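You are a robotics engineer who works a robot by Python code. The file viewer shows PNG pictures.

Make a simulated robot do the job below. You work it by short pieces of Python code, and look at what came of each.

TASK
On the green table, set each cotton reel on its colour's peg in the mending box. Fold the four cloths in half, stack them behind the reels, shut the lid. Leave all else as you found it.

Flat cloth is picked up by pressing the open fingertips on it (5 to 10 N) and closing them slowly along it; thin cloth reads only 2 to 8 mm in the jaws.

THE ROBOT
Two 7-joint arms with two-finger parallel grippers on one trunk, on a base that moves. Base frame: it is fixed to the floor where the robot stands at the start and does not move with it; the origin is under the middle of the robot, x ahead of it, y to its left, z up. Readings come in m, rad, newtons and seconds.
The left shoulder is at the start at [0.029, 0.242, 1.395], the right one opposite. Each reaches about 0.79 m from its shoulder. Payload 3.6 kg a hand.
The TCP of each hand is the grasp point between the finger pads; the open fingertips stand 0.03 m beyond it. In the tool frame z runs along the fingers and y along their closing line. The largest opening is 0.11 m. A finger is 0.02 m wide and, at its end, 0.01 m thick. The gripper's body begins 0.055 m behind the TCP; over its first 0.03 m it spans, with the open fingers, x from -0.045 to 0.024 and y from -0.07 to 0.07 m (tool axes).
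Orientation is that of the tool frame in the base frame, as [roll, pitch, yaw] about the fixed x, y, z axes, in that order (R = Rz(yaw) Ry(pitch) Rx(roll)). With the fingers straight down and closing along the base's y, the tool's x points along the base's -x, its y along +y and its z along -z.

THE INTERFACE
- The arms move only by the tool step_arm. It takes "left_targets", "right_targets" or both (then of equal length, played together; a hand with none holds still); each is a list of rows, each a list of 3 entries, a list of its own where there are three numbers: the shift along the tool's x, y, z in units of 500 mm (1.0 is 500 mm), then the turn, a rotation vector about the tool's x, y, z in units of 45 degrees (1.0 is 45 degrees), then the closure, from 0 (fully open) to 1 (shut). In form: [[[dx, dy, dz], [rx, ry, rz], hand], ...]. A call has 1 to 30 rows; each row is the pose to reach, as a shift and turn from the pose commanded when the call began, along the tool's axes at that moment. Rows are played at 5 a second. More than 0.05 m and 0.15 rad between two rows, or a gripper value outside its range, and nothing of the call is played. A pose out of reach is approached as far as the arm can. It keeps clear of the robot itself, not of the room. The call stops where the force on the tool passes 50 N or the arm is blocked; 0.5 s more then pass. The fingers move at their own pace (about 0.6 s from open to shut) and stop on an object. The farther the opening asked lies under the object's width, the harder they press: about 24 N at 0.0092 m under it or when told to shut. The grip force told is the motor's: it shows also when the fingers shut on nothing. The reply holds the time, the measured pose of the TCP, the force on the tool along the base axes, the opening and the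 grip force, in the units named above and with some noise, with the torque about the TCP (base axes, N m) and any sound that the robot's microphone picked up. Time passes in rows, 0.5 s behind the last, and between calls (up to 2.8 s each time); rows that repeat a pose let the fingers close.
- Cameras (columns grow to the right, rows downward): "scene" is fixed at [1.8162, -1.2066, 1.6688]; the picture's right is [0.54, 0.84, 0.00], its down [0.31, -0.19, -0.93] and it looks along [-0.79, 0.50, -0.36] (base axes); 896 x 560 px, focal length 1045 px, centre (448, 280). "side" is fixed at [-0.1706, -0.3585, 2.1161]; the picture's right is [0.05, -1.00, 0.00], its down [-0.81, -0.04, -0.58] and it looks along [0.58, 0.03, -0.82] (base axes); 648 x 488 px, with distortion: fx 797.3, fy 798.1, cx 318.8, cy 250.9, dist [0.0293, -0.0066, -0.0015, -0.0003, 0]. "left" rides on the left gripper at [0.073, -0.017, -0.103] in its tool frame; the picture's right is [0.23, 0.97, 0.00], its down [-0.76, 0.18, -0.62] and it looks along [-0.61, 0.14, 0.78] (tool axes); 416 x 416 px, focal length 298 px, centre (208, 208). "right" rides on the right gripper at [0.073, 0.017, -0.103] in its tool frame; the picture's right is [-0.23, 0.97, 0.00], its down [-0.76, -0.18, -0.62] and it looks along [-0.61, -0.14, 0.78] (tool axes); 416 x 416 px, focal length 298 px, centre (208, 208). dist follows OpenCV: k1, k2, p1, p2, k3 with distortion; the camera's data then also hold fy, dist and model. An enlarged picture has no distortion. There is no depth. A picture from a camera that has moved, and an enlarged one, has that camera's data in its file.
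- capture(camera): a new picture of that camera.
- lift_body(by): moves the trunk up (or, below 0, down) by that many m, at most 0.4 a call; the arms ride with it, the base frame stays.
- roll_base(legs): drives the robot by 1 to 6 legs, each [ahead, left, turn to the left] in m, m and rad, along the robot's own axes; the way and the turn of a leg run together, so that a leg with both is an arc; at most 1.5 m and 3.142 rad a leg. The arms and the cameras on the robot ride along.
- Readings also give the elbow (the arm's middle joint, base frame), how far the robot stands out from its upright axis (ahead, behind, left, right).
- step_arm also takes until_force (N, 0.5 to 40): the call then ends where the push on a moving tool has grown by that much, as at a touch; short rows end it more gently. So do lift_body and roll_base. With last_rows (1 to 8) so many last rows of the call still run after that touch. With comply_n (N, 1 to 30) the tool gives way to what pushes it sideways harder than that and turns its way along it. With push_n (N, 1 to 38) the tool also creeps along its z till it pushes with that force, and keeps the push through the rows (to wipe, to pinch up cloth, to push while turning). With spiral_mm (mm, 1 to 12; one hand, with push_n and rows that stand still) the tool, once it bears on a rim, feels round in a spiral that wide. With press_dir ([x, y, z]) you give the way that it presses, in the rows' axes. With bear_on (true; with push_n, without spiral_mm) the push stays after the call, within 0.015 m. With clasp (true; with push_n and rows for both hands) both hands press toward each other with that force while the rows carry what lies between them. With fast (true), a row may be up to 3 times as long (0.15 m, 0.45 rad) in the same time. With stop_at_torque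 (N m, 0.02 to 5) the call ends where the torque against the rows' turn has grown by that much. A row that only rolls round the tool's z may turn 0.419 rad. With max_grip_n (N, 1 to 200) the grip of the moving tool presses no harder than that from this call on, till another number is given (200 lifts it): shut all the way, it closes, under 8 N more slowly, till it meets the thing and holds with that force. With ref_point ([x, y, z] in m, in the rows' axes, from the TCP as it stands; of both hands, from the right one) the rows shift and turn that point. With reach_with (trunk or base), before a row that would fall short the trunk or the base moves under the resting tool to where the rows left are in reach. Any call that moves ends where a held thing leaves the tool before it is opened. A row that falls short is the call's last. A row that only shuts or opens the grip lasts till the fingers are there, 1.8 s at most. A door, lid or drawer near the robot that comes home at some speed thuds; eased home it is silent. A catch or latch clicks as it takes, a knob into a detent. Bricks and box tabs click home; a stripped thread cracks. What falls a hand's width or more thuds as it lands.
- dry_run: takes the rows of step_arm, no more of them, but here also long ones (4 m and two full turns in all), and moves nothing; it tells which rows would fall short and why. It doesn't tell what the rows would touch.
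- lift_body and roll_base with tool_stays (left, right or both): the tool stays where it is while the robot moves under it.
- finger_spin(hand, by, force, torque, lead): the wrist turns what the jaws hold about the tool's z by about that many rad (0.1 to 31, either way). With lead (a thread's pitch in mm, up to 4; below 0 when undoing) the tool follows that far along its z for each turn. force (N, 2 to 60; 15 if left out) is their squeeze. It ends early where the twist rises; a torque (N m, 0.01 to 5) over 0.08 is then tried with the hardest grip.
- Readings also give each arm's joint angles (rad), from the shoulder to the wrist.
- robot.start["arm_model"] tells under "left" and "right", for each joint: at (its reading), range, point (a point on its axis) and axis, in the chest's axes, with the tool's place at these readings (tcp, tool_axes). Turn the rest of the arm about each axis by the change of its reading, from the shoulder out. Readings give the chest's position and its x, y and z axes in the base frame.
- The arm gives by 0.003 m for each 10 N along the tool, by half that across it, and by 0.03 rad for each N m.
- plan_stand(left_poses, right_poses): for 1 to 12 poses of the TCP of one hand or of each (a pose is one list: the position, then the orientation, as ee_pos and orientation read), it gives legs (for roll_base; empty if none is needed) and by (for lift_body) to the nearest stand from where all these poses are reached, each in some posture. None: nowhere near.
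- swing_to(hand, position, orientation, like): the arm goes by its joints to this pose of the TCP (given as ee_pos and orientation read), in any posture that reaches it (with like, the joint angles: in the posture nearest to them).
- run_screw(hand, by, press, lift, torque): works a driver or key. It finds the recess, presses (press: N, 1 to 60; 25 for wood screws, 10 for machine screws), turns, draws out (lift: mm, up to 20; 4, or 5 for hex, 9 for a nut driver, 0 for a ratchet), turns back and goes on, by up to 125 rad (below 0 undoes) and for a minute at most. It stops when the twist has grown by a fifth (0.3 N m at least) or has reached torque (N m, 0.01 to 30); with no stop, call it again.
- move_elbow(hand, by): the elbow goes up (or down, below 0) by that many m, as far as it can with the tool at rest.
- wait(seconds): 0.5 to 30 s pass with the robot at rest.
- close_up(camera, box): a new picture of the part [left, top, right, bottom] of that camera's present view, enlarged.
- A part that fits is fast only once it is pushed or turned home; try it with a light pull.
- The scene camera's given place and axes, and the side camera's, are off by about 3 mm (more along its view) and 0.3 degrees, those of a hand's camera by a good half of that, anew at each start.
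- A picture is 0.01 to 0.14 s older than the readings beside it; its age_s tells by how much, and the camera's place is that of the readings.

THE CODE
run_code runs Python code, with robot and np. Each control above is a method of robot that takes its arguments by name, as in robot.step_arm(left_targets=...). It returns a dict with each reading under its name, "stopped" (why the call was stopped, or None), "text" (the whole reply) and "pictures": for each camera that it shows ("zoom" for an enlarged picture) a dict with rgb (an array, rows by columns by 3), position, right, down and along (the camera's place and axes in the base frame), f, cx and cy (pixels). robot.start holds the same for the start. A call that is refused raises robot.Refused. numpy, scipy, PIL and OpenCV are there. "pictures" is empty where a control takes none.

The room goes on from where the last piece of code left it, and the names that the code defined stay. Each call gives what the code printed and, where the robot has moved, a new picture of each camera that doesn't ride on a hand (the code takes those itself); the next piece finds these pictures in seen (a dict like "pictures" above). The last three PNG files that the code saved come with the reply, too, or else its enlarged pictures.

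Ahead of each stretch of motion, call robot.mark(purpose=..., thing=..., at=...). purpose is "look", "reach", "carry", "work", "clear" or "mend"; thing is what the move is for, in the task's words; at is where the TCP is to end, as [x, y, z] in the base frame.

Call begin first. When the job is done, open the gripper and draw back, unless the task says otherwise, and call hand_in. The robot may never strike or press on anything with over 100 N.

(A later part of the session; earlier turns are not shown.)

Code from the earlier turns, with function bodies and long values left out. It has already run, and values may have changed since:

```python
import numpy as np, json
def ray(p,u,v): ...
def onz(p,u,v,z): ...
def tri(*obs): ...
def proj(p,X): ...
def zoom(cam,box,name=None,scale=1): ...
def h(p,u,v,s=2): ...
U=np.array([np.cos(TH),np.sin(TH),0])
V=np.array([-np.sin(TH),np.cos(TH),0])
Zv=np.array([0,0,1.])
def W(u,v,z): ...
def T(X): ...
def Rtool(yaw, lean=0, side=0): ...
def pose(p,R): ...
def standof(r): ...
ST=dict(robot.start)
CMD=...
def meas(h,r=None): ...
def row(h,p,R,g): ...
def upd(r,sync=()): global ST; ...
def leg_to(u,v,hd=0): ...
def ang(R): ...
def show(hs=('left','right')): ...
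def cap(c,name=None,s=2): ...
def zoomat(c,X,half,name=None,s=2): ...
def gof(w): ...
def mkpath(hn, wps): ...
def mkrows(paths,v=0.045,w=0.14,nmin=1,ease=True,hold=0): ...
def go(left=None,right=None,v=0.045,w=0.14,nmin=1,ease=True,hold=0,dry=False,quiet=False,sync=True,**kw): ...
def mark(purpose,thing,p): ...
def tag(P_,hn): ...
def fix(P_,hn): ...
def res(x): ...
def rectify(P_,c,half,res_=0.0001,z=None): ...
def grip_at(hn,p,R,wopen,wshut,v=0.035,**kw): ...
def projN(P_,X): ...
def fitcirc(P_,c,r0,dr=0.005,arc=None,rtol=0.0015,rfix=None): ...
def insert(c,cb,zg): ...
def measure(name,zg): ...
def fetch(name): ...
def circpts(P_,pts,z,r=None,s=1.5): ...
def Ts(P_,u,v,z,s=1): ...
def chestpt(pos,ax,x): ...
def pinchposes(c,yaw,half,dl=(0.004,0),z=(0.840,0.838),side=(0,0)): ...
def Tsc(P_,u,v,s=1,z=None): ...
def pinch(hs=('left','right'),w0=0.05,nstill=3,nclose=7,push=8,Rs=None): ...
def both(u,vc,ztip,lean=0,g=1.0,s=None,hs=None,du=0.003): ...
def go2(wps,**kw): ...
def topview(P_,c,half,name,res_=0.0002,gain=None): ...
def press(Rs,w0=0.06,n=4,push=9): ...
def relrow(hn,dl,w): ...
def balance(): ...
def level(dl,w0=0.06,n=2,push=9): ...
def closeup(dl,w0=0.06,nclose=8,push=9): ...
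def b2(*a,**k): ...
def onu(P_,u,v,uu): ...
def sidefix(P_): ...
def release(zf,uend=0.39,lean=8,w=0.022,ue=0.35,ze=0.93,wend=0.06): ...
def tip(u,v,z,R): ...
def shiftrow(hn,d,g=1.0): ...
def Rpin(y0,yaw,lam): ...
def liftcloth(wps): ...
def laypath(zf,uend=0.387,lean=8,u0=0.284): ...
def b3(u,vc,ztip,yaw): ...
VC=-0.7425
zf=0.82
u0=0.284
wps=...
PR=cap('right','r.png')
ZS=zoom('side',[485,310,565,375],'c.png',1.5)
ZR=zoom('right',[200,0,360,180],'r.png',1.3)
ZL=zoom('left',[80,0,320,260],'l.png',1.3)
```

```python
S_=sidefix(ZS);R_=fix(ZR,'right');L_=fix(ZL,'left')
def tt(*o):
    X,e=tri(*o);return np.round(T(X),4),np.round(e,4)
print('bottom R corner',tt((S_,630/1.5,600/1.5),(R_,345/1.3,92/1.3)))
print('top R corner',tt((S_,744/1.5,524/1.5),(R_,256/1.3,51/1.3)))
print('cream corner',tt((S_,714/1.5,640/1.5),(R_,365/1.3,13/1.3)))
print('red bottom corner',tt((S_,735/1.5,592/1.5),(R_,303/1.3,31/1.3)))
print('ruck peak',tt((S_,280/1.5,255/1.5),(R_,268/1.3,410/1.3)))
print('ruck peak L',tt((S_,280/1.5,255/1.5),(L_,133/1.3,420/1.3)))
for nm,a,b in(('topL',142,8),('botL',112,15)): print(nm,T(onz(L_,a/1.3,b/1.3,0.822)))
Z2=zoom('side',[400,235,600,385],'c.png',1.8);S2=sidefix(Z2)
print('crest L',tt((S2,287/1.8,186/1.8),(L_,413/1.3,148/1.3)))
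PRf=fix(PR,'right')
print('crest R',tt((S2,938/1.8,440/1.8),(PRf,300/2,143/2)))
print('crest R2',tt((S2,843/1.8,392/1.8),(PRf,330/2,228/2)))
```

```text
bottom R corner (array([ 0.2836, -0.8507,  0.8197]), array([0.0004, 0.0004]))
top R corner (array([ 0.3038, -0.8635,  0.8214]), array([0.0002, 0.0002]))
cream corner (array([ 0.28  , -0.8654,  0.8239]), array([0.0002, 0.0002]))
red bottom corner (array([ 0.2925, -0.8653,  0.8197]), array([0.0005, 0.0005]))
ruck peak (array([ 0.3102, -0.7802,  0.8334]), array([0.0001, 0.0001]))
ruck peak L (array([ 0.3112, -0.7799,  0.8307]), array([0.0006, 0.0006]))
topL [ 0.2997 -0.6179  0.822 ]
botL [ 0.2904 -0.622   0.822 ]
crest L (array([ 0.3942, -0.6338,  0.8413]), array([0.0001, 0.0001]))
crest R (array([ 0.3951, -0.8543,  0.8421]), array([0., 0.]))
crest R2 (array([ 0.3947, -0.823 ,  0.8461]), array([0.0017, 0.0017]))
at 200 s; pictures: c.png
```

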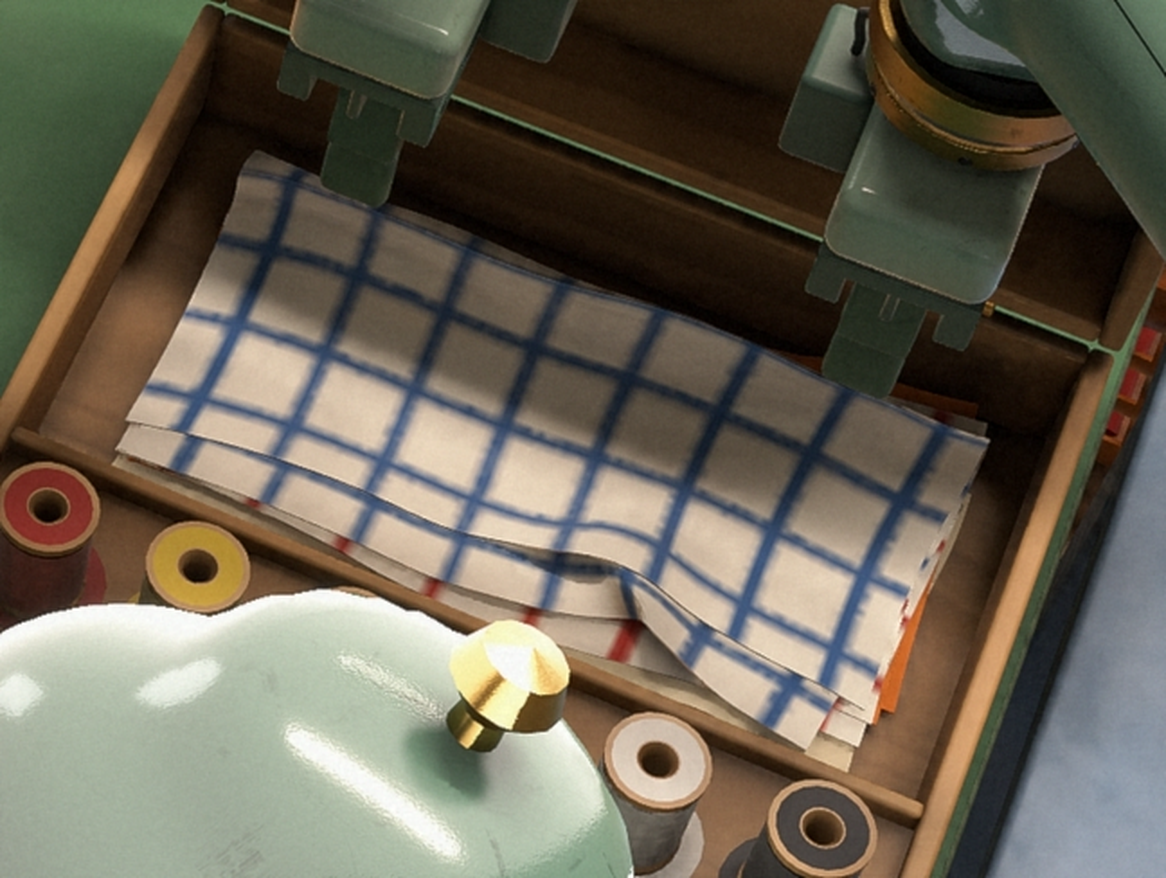

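```python
RLs=Rtool(-90,-6);RRs=Rtool(90,-6)
pl=tip(0.305,-0.68,0.829,RLs);pr=tip(0.287,-0.835,0.829,RRs)
mark('reach','blue checked cloth',pr)
r=go(left=[(tip(0.318,-0.674,0.885,RLs),RLs,1.0),(pl,RLs,1.0)],right=[(tip(0.305,-0.832,0.885,RRs),RRs,1.0),(pr,RRs,1.0)],v=0.022)
zoom('side',[460,290,580,380],'c.png',1.5)
zoom('right',[130,60,290,220],'r.png',2)
```

```text
7 rows ["left joints allow a turn about the tool's z of: [3.665, -3.316]", "right joints allow a turn about the tool's z of: [3.491, -3.665]"]
t 201.4 stopped None base [-0.2534 -0.7271] -0.94 chest [-0.1476 -0.7271  1.0468]
left [ 0.3082 -0.6797  0.8593] (array([-0.104, -0.001, -0.995]), -89.8) open 0.0 gf 19.1 F [-0.0916 -0.0402 -0.2   ] elb [ 0.1808 -0.4293  1.039 ] q [1.866, 0.283, -1.532, 1.414, 2.325, -2.021, 0.251]
right [ 0.2904 -0.8351  0.8593] (array([-0.102,  0.002, -0.995]), 90.0) open 0.0 gf 18.2 F [0.0514 0.1318 0.1   ] elb [ 0.1601 -1.0808  1.0132] q [1.761, 0.447, -1.389, 1.599, 2.327, -2.173, 0.33]
at 201 s; pictures: scene, side, c.png, r.png
```

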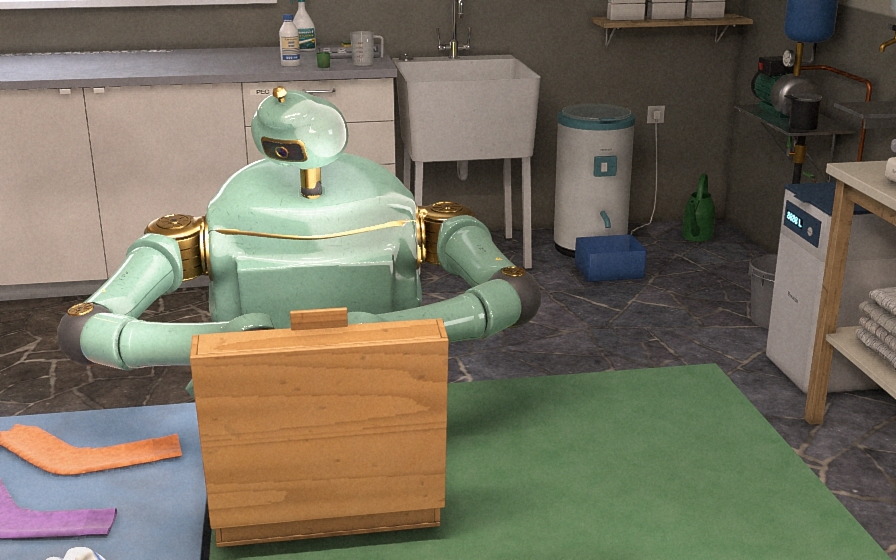

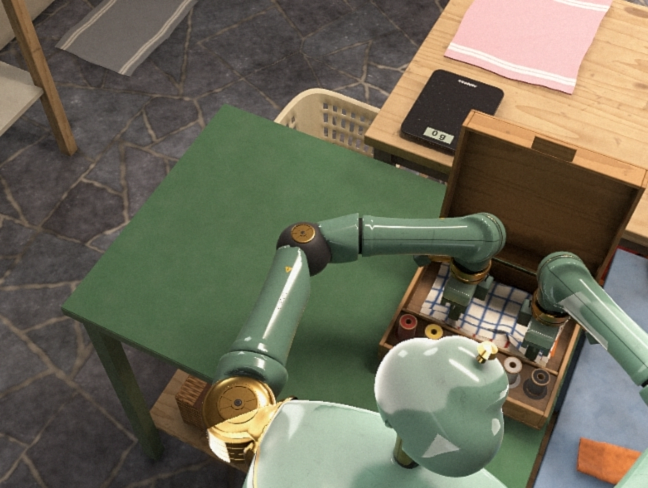

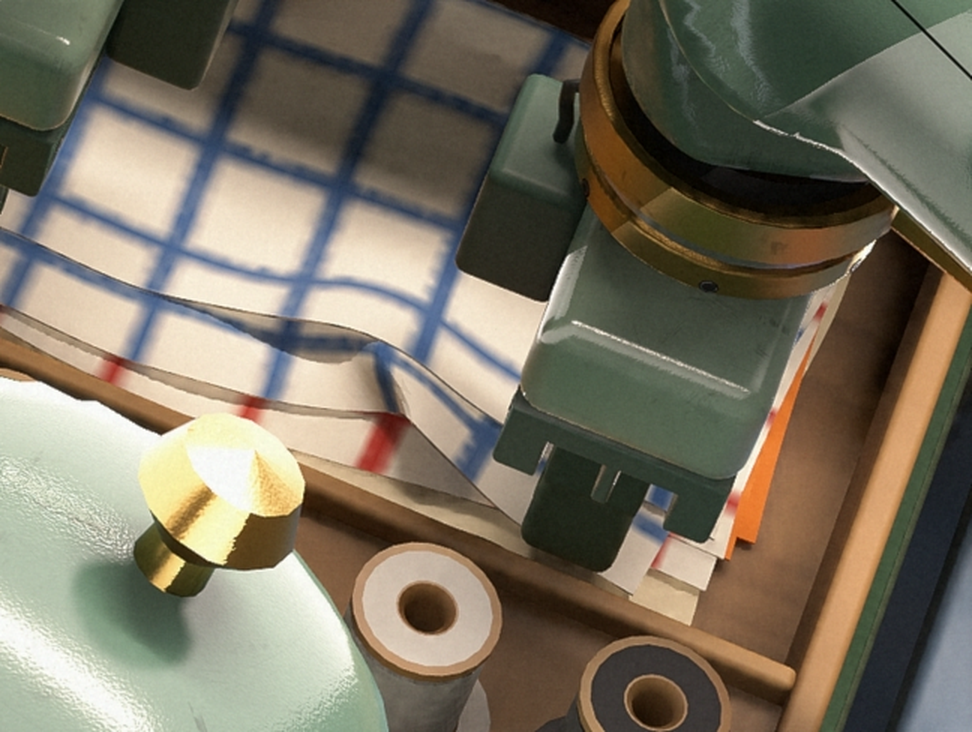

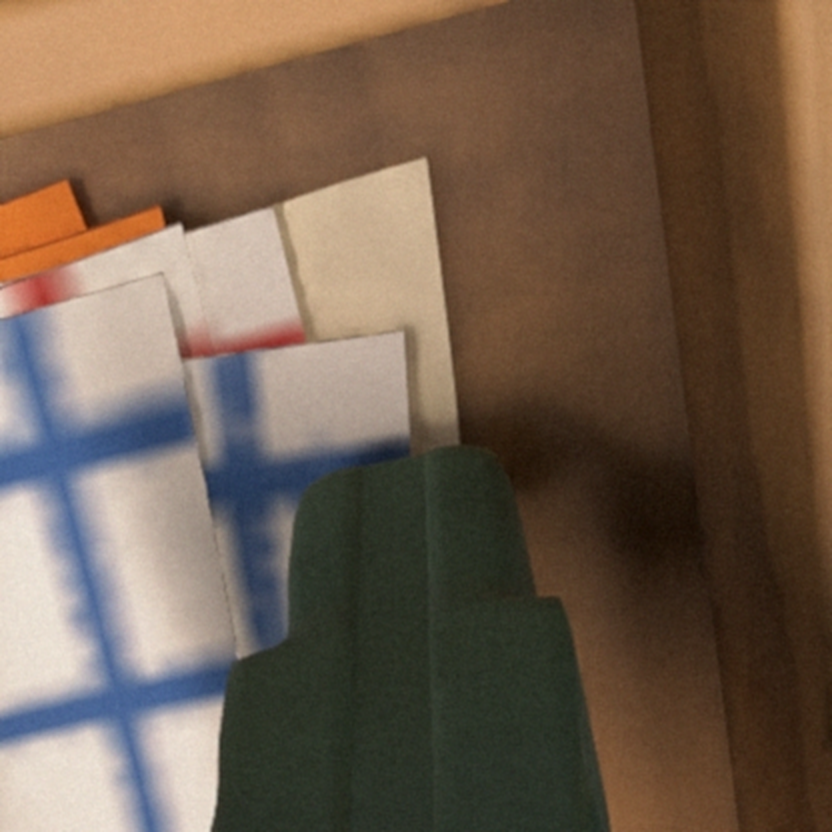

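```python
Z=zoom('right',[130,60,290,220]);Zf=fix(Z,'right')
for z in (0.820,):
    for nm,a,b in(('bot corner',405,331),('bot edge',410,450),('top corner',163,273),('top edge',235,655),('cream corner',427,157)):
        print(nm,np.round(T(onz(Zf,a/2,b/2,z)),4))
p,R=CMD['right']['p'],CMD['right']['R']
for y in(-0.01,0,0.01):
    for x in (0.01,): print(y,proj(Zf,p+R@np.array([x,y,0.03]))*2, T(p+R@np.array([x,y,0.03])))
```

```text
bot corner [ 0.2833 -0.8521  0.82  ]
bot edge [ 0.2857 -0.8399  0.82  ]
top corner [ 0.3038 -0.8636  0.82  ]
top edge [ 0.3098 -0.8214  0.82  ]
cream corner [ 0.2777 -0.8674  0.82  ]
-0.01 [289.5843 471.3206] [ 0.2972 -0.8451  0.8284]
0 [391.504  449.6191] [ 0.2873 -0.8451  0.8294]
0.01 [495.4158 427.4934] [ 0.2773 -0.8451  0.8305]
at 201 s; pictures: 398_zoom.png
```

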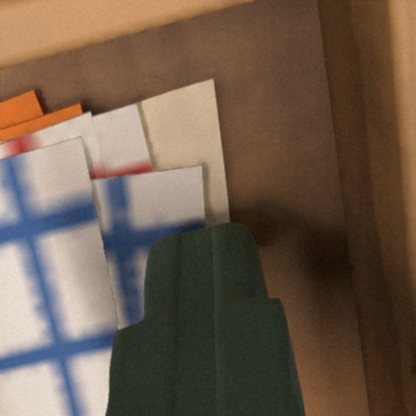

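```python
pl=tip(0.305,-0.68,0.8205,RLs);pr=tip(0.291,-0.835,0.8205,RRs)
mark('work','blue checked cloth',tip(0.296,-0.848,0.818,RRs))
r=go(left=[(pl,RLs,1.0)],right=[(pr,RRs,1.0)],v=0.006,ease=False)
d=0.005*U-0.013*V
fr=[0,0,0,0,0,0.15,0.35,0.6,0.85,1,1]
r=upd(robot.step_arm(left_targets=[shiftrow('left',0*d,1.0) for f in fr],right_targets=[shiftrow('right',f*d,1.0) for f in fr],push_n=4),('left','right'))
print([l for l in r['text'].split('\n') if not l.startswith(('clock','left_','right_','trunk travel','robot x','stands out','chest '))]);show()
zoom('side',[460,290,580,380],'c.png',1.5)
zoom('right',[130,60,290,220],'r.png',2)
```

```text
2 rows ["left joints allow a turn about the tool's z of: [3.665, -3.316]", "right joints allow a turn about the tool's z of: [3.491, -3.665]"]
t 202.2 stopped None base [-0.2534 -0.7271] -0.94 chest [-0.1477 -0.7272  1.0468]
left [ 0.3085 -0.6796  0.8507] (array([-0.104, -0.001, -0.995]), -89.9) open 0.0 gf 18.2 F [-0.4467  0.0224  0.6   ] elb [ 0.1808 -0.4296  1.0339] q [1.847, 0.283, -1.532, 1.414, 2.302, -2.009, 0.243]
right [ 0.2941 -0.8352  0.8502] (array([-0.102,  0.004, -0.995]), 90.0) open 0.0 gf 19.1 F [0.0112 0.2233 0.1   ] elb [ 0.16   -1.0785  1.007 ] q [1.74, 0.44, -1.386, 1.58, 2.297, -2.164, 0.307]
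["left joints allow a turn about the tool's z of: [3.665, -3.316]", "right joints allow a turn about the tool's z of: [3.491, -3.665]"]
t 204.6 stopped None base [-0.2534 -0.7271] -0.94 chest [-0.1482 -0.7271  1.047 ]
left [ 0.308  -0.6796  0.8493] (array([-0.102, -0.003, -0.995]), -89.8) open 0.0 gf 19.0 F [-0.4065 -0.0692  3.9   ] elb [ 0.1809 -0.4294  1.0321] q [1.843, 0.283, -1.532, 1.417, 2.295, -2.004, 0.243]
right [ 0.2981 -0.8471  0.8475] (array([-0.102,  0.002, -0.995]), 90.1) open 0.0 gf 18.7 F [-1.3019  1.7219  3.6   ] elb [ 0.1564 -1.0856  1.005 ] q [1.73, 0.464, -1.381, 1.573, 2.29, -2.166, 0.276]
at 205 s; pictures: scene, side, c.png, r.png
```

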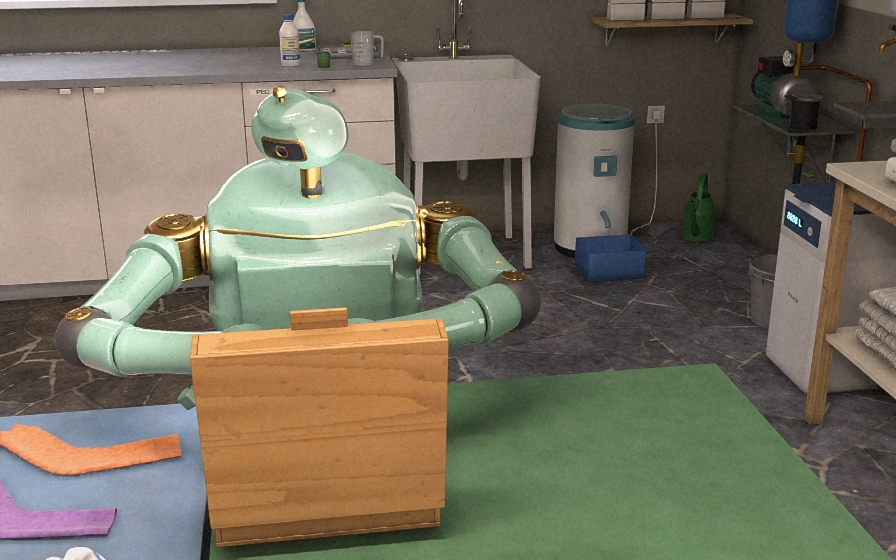

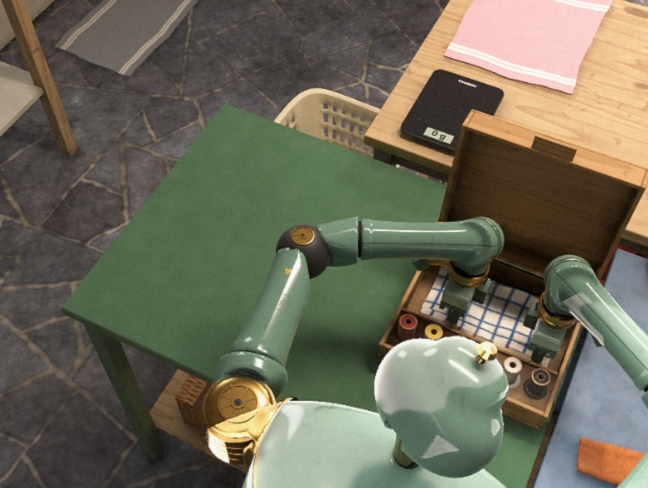

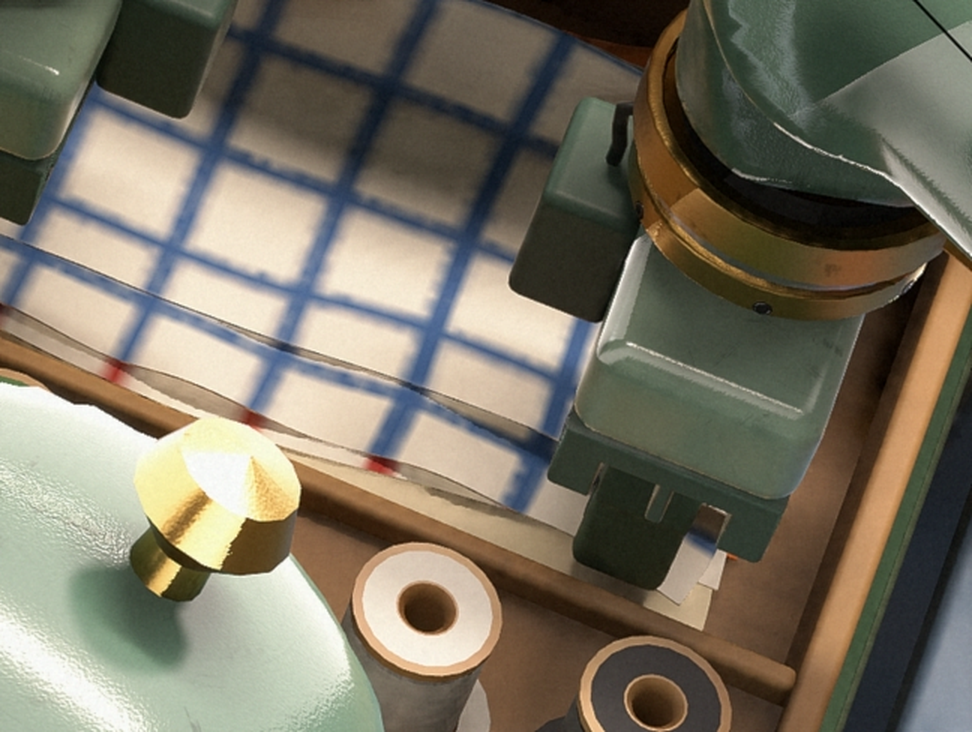

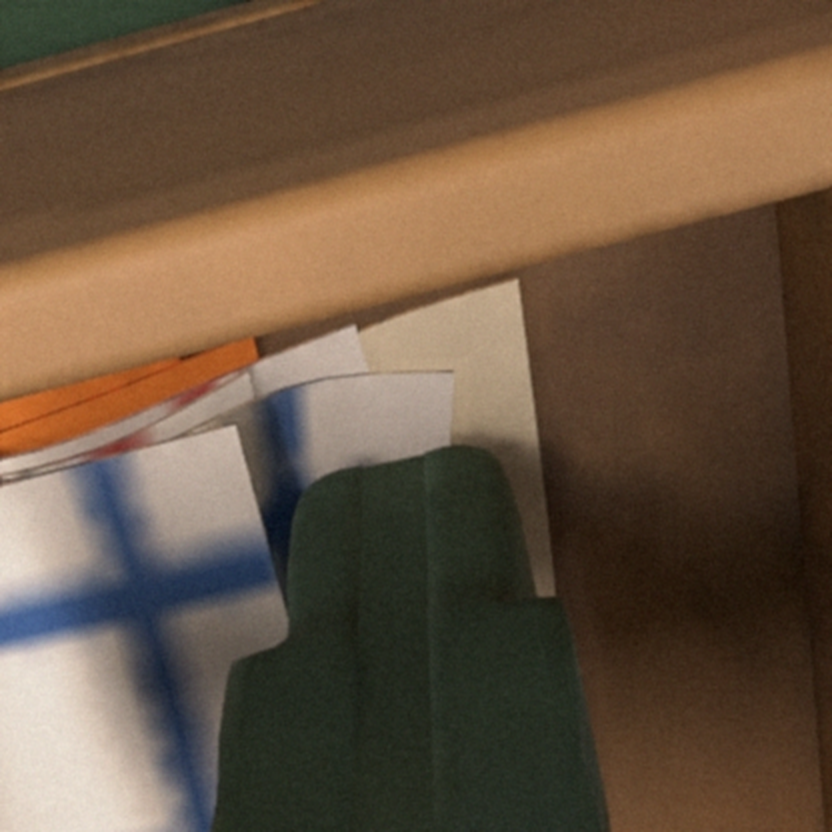

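```python
Z=zoom('right',[130,60,290,220]);Zf=fix(Z,'right')
for z in (0.820,0.824):
    for nm,a,b in(('bot corner',453,371),('top corner',236,426),('top edge',288,630),('cream corner',518,279),('red bot',355,325),('red top',250,372)):
        print(z,nm,np.round(T(onz(Zf,a/2,b/2,z)),4))
ZS=zoom('side',[400,235,600,385],'c.png',1.8)
A=zoom('side',[520,125,590,178],'t1.png',1.5)
B=zoom('scene',[280,295,360,345],'t2.png',1)
print(ST['text'] if isinstance(ST,dict) and 'text' in ST else ST.keys())
```

```text
0.82 bot corner [ 0.2881 -0.8644  0.82  ]
0.82 top corner [ 0.3084 -0.8645  0.82  ]
0.82 top edge [ 0.3098 -0.8422  0.82  ]
0.82 cream corner [ 0.2809 -0.8711  0.82  ]
0.82 red bot [ 0.2956 -0.8708  0.82  ]
0.82 red top [ 0.3057 -0.8691  0.82  ]
0.824 bot corner [ 0.2883 -0.8661  0.824 ]
0.824 top corner [ 0.3079 -0.8663  0.824 ]
0.824 top edge [ 0.3093 -0.8447  0.824 ]
0.824 cream corner [ 0.2812 -0.8727  0.824 ]
0.824 red bot [ 0.2955 -0.8724  0.824 ]
0.824 red top [ 0.3053 -0.8708  0.824 ]
clock: 204.6
left_ee_pos: [0.6048, -0.5811, 0.8493]
left_orientation: [-3.039, 0.003, 1.161]
left_wrist_force: [-0.4, 0.1, 3.9]
left_ft_torque: [-0.06, -0.02, 0.01]
left_opening: 0.0
left_finger_force: 19.0
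left_joint angles: [1.843, 0.283, -1.532, 1.417, 2.295, -2.004, 0.243]
left_elbow: [0.5891, -0.3009, 1.0321]
right_ee_pos: [0.5285, -0.7305, 0.8475]
right_orientation: [3.039, 0.002, -1.983]
right_wrist_force: [-0.5, 2.1, 3.6]
right_ft_torque: [0.0, -0.03, 0.01]
right_opening: 0.0
right_finger_force: 18.7
right_joint angles: [1.73, 0.464, -1.381, 1.573, 2.29, -2.166, 0.276]
right_elbow: [0.3029, -0.8919, 1.005]
left joints allow a turn about the tool's z of: [3.665, -3.316]
right joints allow a turn about the tool's z of: [3.491, -3.665]
trunk travel left (down, up): [-0.161, 0.603]
robot x, y, heading: [0.0717, -0.3989, -0.43]
stands out: [0.64, 0.3, 0.36, 0.42]
chest position: [0.168, -0.4412, 1.047]
chest axes: [[0.8698, -0.392, -0.2996], [0.4108, 0.9117, -0.0001], [0.2732, -0.123, 0.9541]]
at 205 s; pictures: c.png, t1.png, t2.png
```

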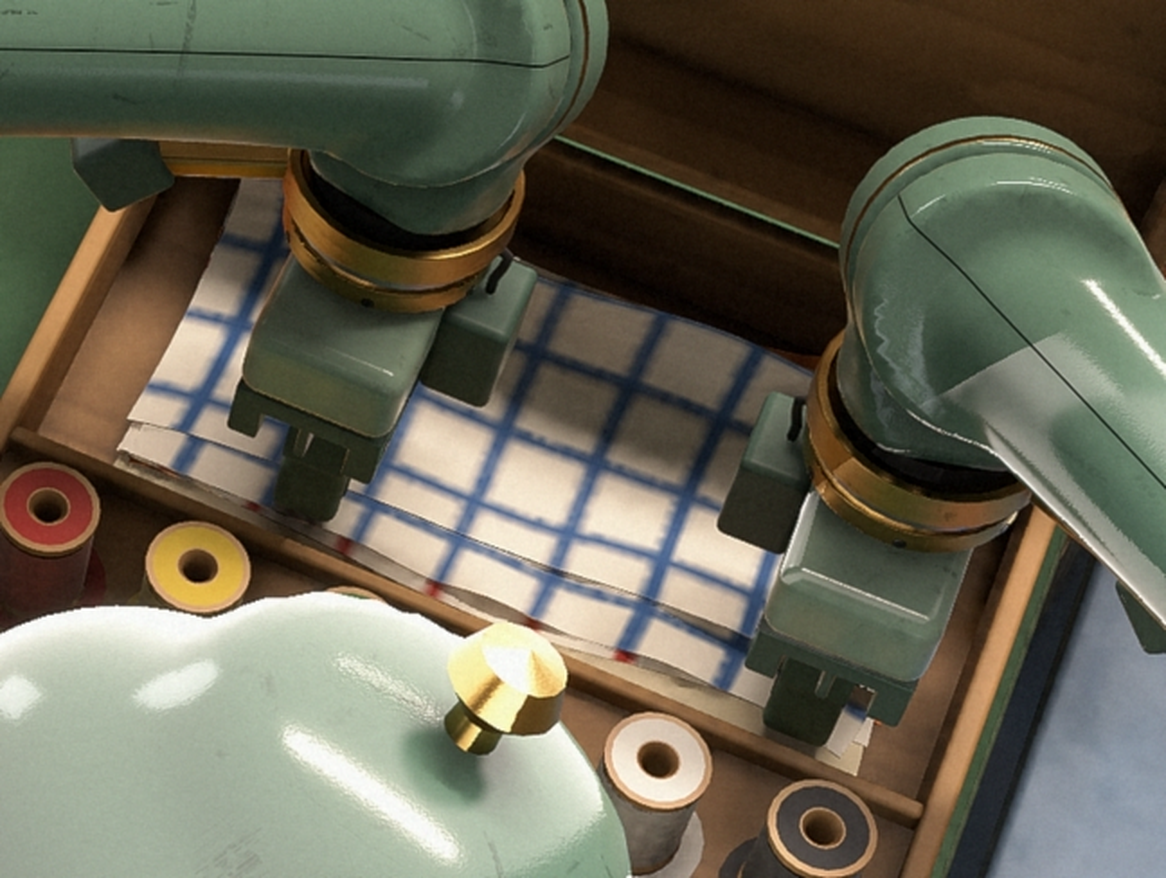

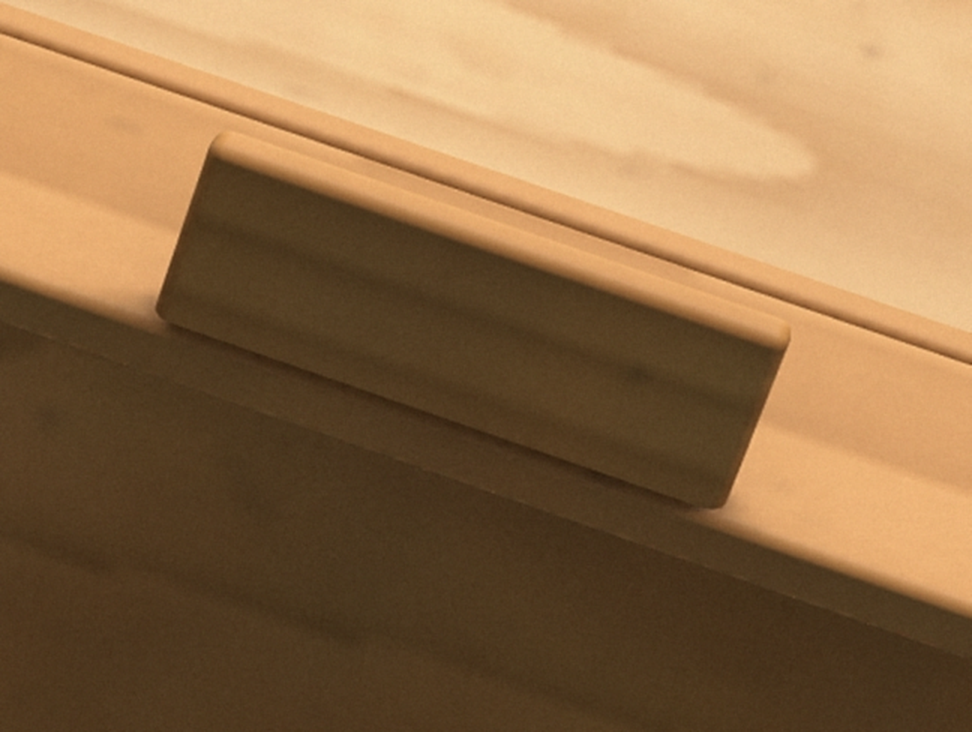

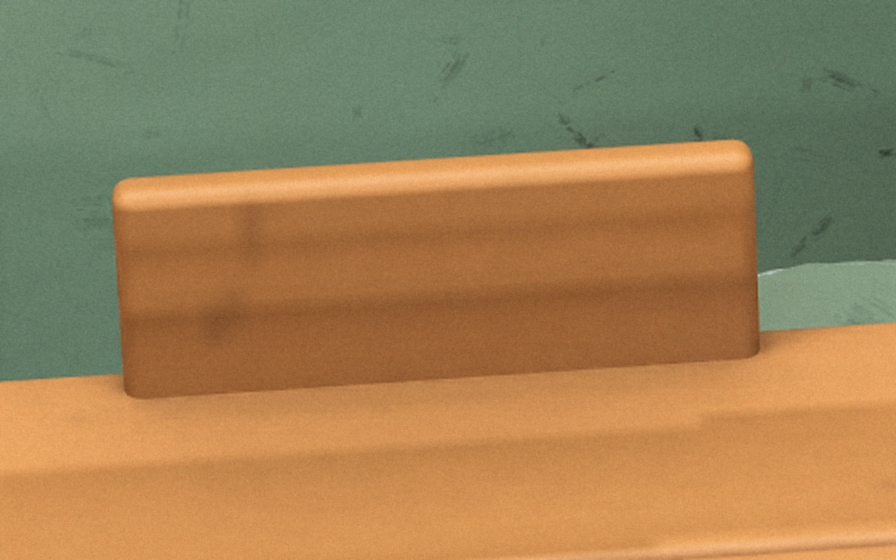

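```python
A_=sidefix(A)
print('tip L',tt((A_,218/1.5,140/1.5),(B,750,155)))
print('tip R',tt((A_,787/1.5,334/1.5),(B,117,192)))
print('tip L raw',tt((A,218/1.5,140/1.5),(B,750,155)))
def onplane(P,a,b,p0,n):
    o,d=ray(P,a,b);return o+d*((p0-o)@n)/(d@n)
for nm,P,a,b,vv in(('base outer L',B,758,355,-0.706),('base outer R',B,125,396,-0.776)):
    pass
m=robot.start['arm_model']['right']
for j in m['joints'] if 'joints' in m else m: print(j)
print({k:v for k,v in m.items() if k!='joints'} if isinstance(m,dict) else '')
print(robot.start['text'][:1500])
```

```text
tip L (array([ 0.4715, -0.708 ,  1.1666]), array([0.0014, 0.0014]))
tip R (array([ 0.4716, -0.7769,  1.1666]), array([0.0018, 0.0018]))
tip L raw (array([ 0.4721, -0.703 ,  1.1674]), array([0.0065, 0.0065]))
at
range
point
axis
slides
tcp
tool_axes
{'at': [0.52465, 1.43937, -0.53547, 2.51973, 2.15269, -2.02685, 1.68773], 'range': [[-1.15192, 2.96706], [-0.40143, 2.56563], [-2.56563, 2.56563], [0.03491, 2.51327], [-2.86234, 2.86234], [-2.86234, 2.86234], [-3.00197, 3.00197]], 'point': [[0.0195, -0.1734, 0.0003], [0.0195, -0.2415, 0.0003], [0.0257, -0.3343, -0.0103], [0.0691, -0.5488, -0.0352], [0.1425, -0.4862, -0.0292], [0.2459, -0.3208, -0.0119], [0.2472, -0.3211, -0.0669]], 'axis': [[0.0, -1.0, 0.0002], [-0.8653, -0.0001, -0.5012], [0.0656, -0.9914, -0.1132], [0.0142, -0.1125, 0.9936], [0.5278, 0.8448, 0.0881], [0.8716, 0.0976, -0.4805], [0.0233, -0.005, -0.9997]], 'slides': [False, False, False, False, False, False, False], 'tcp': [0.2503, -0.3218, -0.2019], 'tool_axes': [[-0.9997, 0.001, -0.0233], [0.0011, 1.0, -0.005], [0.0233, -0.005, -0.9997]]}
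clock: 0.0
left_ee_pos: [0.3505, -0.0012, 1.2416]
left_orientation: [-3.138, 0.007, -3.14]
left_wrist_force: [0.0, 0.0, 0.0]
left_ft_torque: [0.0, 0.0, 0.0]
left_opening: 0.1099
left_finger_force: 0.0
left_joint angles: [1.719, 0.244, -1.58, 1.874, 2.286, -1.885, 2.234]
left_elbow: [0.3361, 0.2889, 1.4328]
right_ee_pos: [0.255, -0.3223, 1.1866]
right_orientation: [-3.136, -0.002, 3.14]
right_wrist_force: [0.0, 0.0, 0.0]
right_ft_torque: [0.0, 0.0, 0.0]
right_opening: 0.1099
right_finger_force: 0.1
right_joint angles: [0.525, 1.44, -0.536, 2.52, 2.152, -2.026, 1.688]
right_elbow: [0.078, -0.5491, 1.3579]
trunk travel left (down, up): [-0.509, 0.254]
robot x, y, heading: [0.002, -0.0001, 0.003]
stands out: [0.41, 0.27, 0.34, 0.62]
chest position: [0.0096, -0.0001, 1.3953]
chest axes: [[0.9997, 0.0, -0.0254], [0.0, 1.0, 0.0002], [0.0254, -0.0002, 0.9997]]
at 205 s; pictures: none, as the robot has not moved
```

```python
HU,HZ=0.440,0.859;RP=0.291;TO=0.003;VT=-0.7415
def piv(th,r=None,to=None,v=None):
    r=RP if r is None else r;to=TO if to is None else to;a=np.radians(th)
    return W(HU-r*np.cos(a)+to*np.sin(a),VT if v is None else v,HZ+r*np.sin(a)+to*np.cos(a))
def lp(th,lam,yaw=180):
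    R=Rtool(yaw,lam);return piv(th)-0.02*R[:,2],R
for l0,l1 in((60,35),(55,20),(70,50),(45,15),(80,70)):
  for yaw in (180,0):
    ps=[]
    for th in np.linspace(97,0,7):
        p,R=lp(th,l1+(l0-l1)*th/97,yaw);ps.append(list(map(float,pose(p,R))))
    for hn in('right','left'):
        r=robot.plan_stand(**{hn+'_poses':ps})
        print(l0,l1,yaw,hn,r.get('legs'),r.get('by'))
```

```text
60 35 180 right [[0.0, 0.0, 0.262]] 0.1
60 35 180 left [[0.0, 0.0, -0.262]] 0.1
60 35 0 right [[0.0, 0.0, 0.262]] 0.1
60 35 0 left [[0.0, 0.0, -0.262]] 0.1
55 20 180 right [[0.0, 0.0, 0.262]] 0.1
55 20 180 left [[0.0, 0.0, -0.262]] 0.0
55 20 0 right [[0.0, 0.0, 0.262]] 0.1
55 20 0 left [[0.0, 0.0, -0.262]] 0.0
70 50 180 right [[0.0, 0.0, 0.262]] 0.2
70 50 180 left [[0.0, 0.0, -0.262]] 0.2
70 50 0 right [[0.0, 0.0, 0.262]] 0.2
70 50 0 left [[0.0, 0.0, -0.262]] 0.2
45 15 180 right [[0.0, 0.0, 0.262]] 0.0
45 15 180 left [[0.0, 0.0, -0.262]] 0.0
45 15 0 right [[0.0, 0.0, 0.262]] 0.0
45 15 0 left [[0.0, 0.0, -0.262]] 0.0
80 70 180 right [[0.0, 0.0, 0.262]] 0.2
80 70 180 left [[0.0, 0.0, -0.262]] 0.2
80 70 0 right [[0.0, 0.0, 0.262]] 0.2
80 70 0 left [[0.0, 0.0, -0.262]] 0.2
at 205 s; pictures: scene, side
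```

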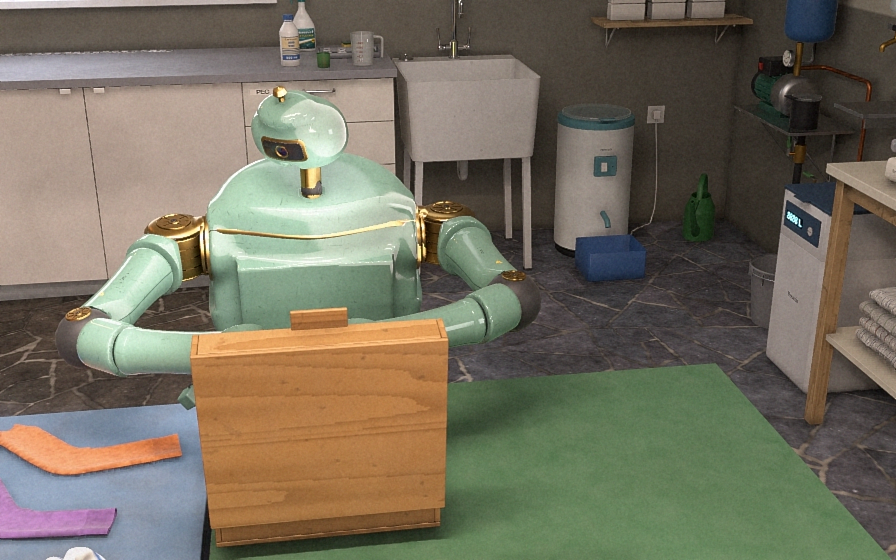

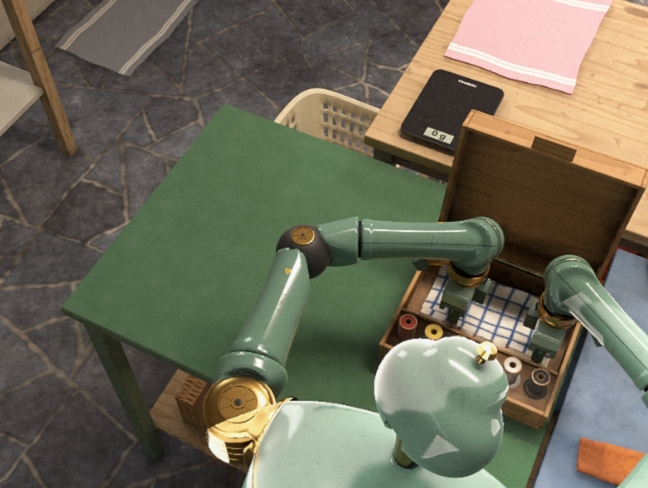

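```python
for th in (97,75,50,25,0):
    out=[]
    for lam in (10,25,40,55,70,85):
        p,R=lp(th,lam)
        r=robot.plan_stand(right_poses=[list(map(float,pose(p,R)))]);r2=robot.plan_stand(left_poses=[list(map(float,pose(p,R)))])
        out.append((lam,r.get('legs'),r.get('by'),'L',r2.get('legs'),r2.get('by')))
    print(th);[print('   ',o) for o in out]
```

```text
97
    (10, [[0.0, 0.0, 1.047]], 0.2, 'L', [[0.0, 0.0, -1.047]], 0.2)
    (25, [[0.0, 0.0, 1.047]], 0.0, 'L', [[0.0, 0.0, -1.047]], 0.0)
    (40, [[0.0, 0.0, 0.524]], 0.0, 'L', [[0.0, 0.0, -0.524]], 0.0)
    (55, [[0.0, 0.0, 0.262]], 0.0, 'L', [[0.0, 0.0, -0.262]], 0.0)
    (70, [[0.0, 0.075, 0.0]], 0.0, 'L', [[0.0, -0.075, 0.0]], 0.0)
    (85, [], 0.0, 'L', [], 0.0)
75
    (10, [[0.0, 0.0, 0.524]], 0.1, 'L', [[0.0, 0.0, -0.524]], 0.1)
    (25, [[0.0, 0.0, 0.262]], 0.1, 'L', [[0.0, -0.075, 0.0], [0.0, 0.0, -0.262]], 0.0)
    (40, [[0.0, 0.075, 0.0]], 0.0, 'L', [[0.0, -0.075, 0.0]], 0.0)
    (55, [], 0.0, 'L', [], 0.0)
    (70, [], 0.0, 'L', [], 0.0)
    (85, [], 0.0, 'L', [], 0.0)
50
    (10, [], 0.0, 'L', [[0.0, -0.075, 0.0]], 0.0)
    (25, [], 0.0, 'L', [], 0.0)
    (40, [], 0.0, 'L', [], 0.0)
    (55, [], 0.0, 'L', [], 0.0)
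    (70, [], 0.0, 'L', [], 0.0)
    (85, [], 0.0, 'L', [], 0.0)
25
    (10, [], 0.0, 'L', [], 0.0)
    (25, [], 0.0, 'L', [], 0.0)
    (40, [], 0.0, 'L', [], 0.0)
    (55, [], 0.0, 'L', [], 0.0)
    (70, [[-0.075, 0.0, 0.0]], 0.0, 'L', [[-0.075, 0.0, 0.0]], 0.0)
    (85, [[-0.075, 0.0, 0.0]], 0.0, 'L', [[-0.075, 0.0, 0.0]], 0.0)
0
    (10, [], 0.0, 'L', [], 0.0)
    (25, [], 0.0, 'L', [], 0.0)
    (40, [], 0.1, 'L', [], 0.1)
    (55, [[-0.075, 0.0, 0.0]], 0.0, 'L', [[-0.075, 0.0, 0.0]], 0.0)
    (70, [], 0.2, 'L', [], 0.2)
    (85, [], 0.2, 'L', [], 0.2)
at 205 s; pictures: scene, side
```

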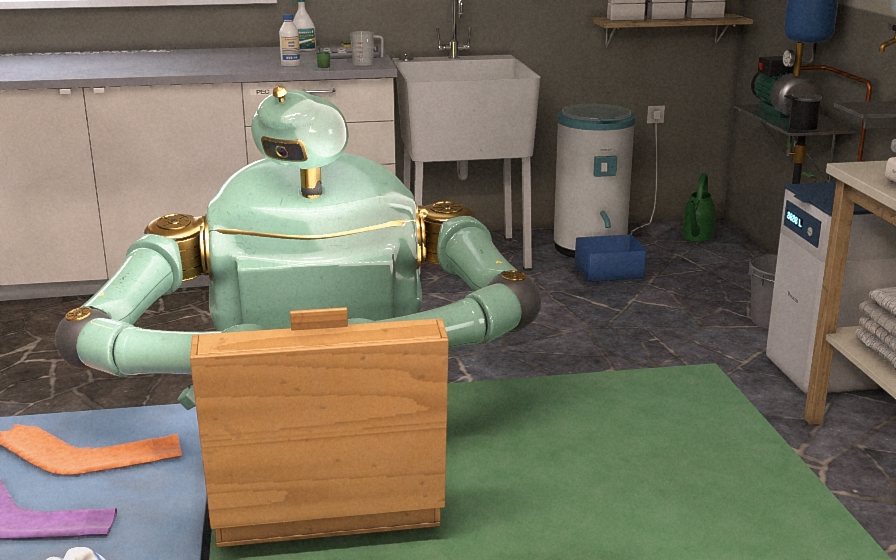

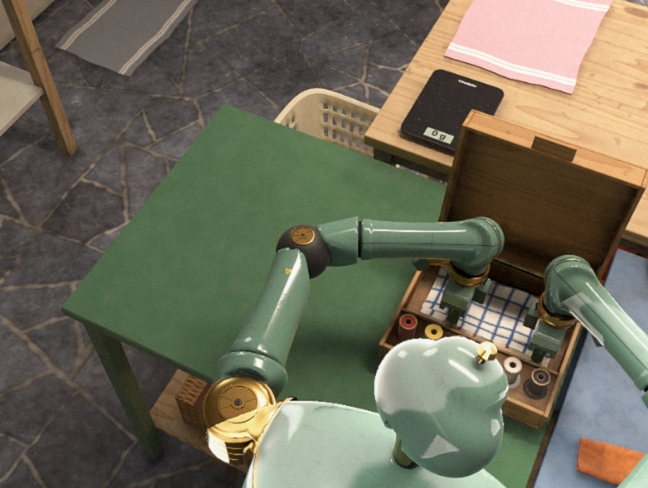

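```python
def dr(hn,wps,other=None):
    rows=[row(hn,p,R,0.0) for p,R in wps]
    kw={hn+'_targets':rows}
    if other is not None:
        oh='left' if hn=='right' else 'right'
        o=[row(oh,p,R,0.0) for p,R in other];o+= [o[-1]]*(len(rows)-len(o));kw[oh+'_targets']=o
    return robot.dry_run(**kw)['text']
for hn,y0,v0,oy,ov in(('right',90,-0.83,-90,-0.40),('left',-90,-0.68,90,-1.05)):
  for yaw in (180*np.sign(y0)*0.999,0):
    for l0,l1 in((70,25),(55,25),(45,20)):
        w=[(W(0.30,v0,0.98),Rtool(y0,0)),(W(0.33,(v0+VT)/2,1.10),Rtool((y0+yaw)/2,l0/2))]
        p,R=lp(97,l0,yaw);w.append((p-0.07*R[:,2],R))
        for th in np.linspace(97,0,9): w.append(lp(th,l1+(l0-l1)*th/97,yaw))
        oh=[(W(0.30,-1.51-v0,0.98),Rtool(oy,0)),(W(0.25,ov,1.0),Rtool(oy,0))]
        print(hn,yaw,l0,l1,dr(hn,w,oh)[:420]);print()
```

```text
right 179.82 70 25 every row is in reach

right 179.82 55 25 every row is in reach

right 179.82 45 20 every row is in reach

right 0 70 25 every row is in reach

right 0 55 25 every row is in reach

right 0 45 20 every row is in reach

left -179.82 70 25 every row is in reach

left -179.82 55 25 every row is in reach

left -179.82 45 20 every row is in reach

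left 0 70 25 every row is in reach

left 0 55 25 every row is in reach

left 0 45 20 every row is in reach
at 205 s; pictures: scene, side
```

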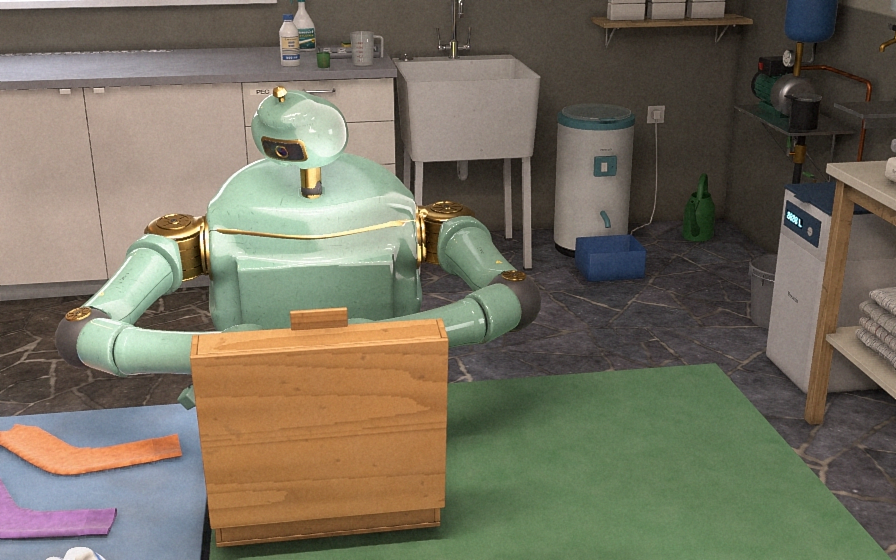

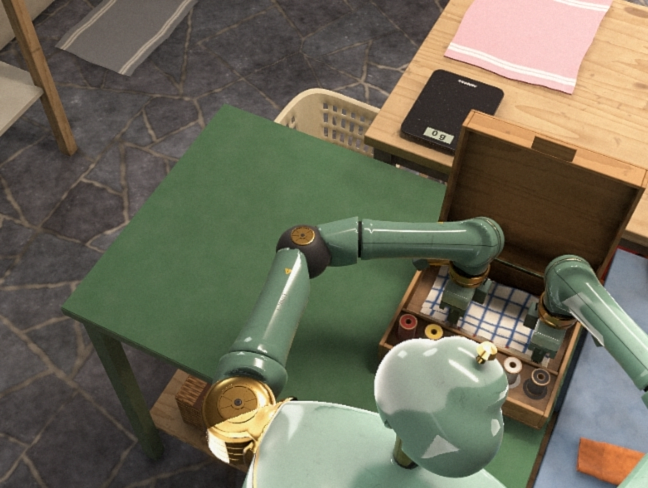

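```python
RP=0.295
p,R=lp(96.5,55,179.8);pre=p-0.065*R[:,2]
pr0=CMD['right']['p'];pl0=CMD['left']['p']
right=[(pr0+0.03*Zv,RRs,1.0,0.1),(W(0.305,-0.842,0.95),Rtool(100,2),0.8,0.3),(W(0.335,-0.80,1.08),Rtool(140,27),0.4,0.62),(pre,R,0.0,1.0)]
left=[(pl0+0.03*Zv,RLs,1.0,0.1),(W(0.305,-0.665,0.955),Rtool(-90,-2),0.8,0.3),(W(0.26,-0.53,1.0),Rtool(-80,0),0.4,0.62),(W(0.18,-0.38,1.02),Rtool(-70,0),0.0,1.0)]
go(left=left,right=right,dry=True)
mark('reach','lid',p)
r=go(left=left,right=right,v=0.04,w=0.14)
ZS=zoom('side',[400,235,600,385],'c.png',1.8)
PR=cap('right','r.png')
```

```text
16 rows: every row is in reach
16 rows ["left joints allow a turn about the tool's z of: [3.491, -2.618]", "right joints allow a turn about the tool's z of: [4.887, -1.396]"]
t 209.1 stopped None base [-0.2534 -0.7271] -0.94 chest [-0.1477 -0.7272  1.047 ]
left [ 0.1825 -0.3801  1.0201] (array([-0.01 ,  0.004, -1.   ]), -70.3) open 0.1096 gf 0.1 F [ 0.   0.  -0.1] elb [-0.0227 -0.1999  1.117 ] q [2.566, 1.246, -1.792, 2.023, 2.866, -2.386, 0.494]
right [ 0.4079 -0.7415  1.1964] (array([ 0.818, -0.004, -0.575]), 179.7) open 0.1096 gf 0.0 F [-0.1206  0.2747 -0.3   ] elb [ 0.1693 -0.9522  1.1259] q [2.094, 0.012, -0.934, 1.264, 1.454, -2.225, -1.457]
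at 209 s; pictures: scene, side, c.png, r.png
```

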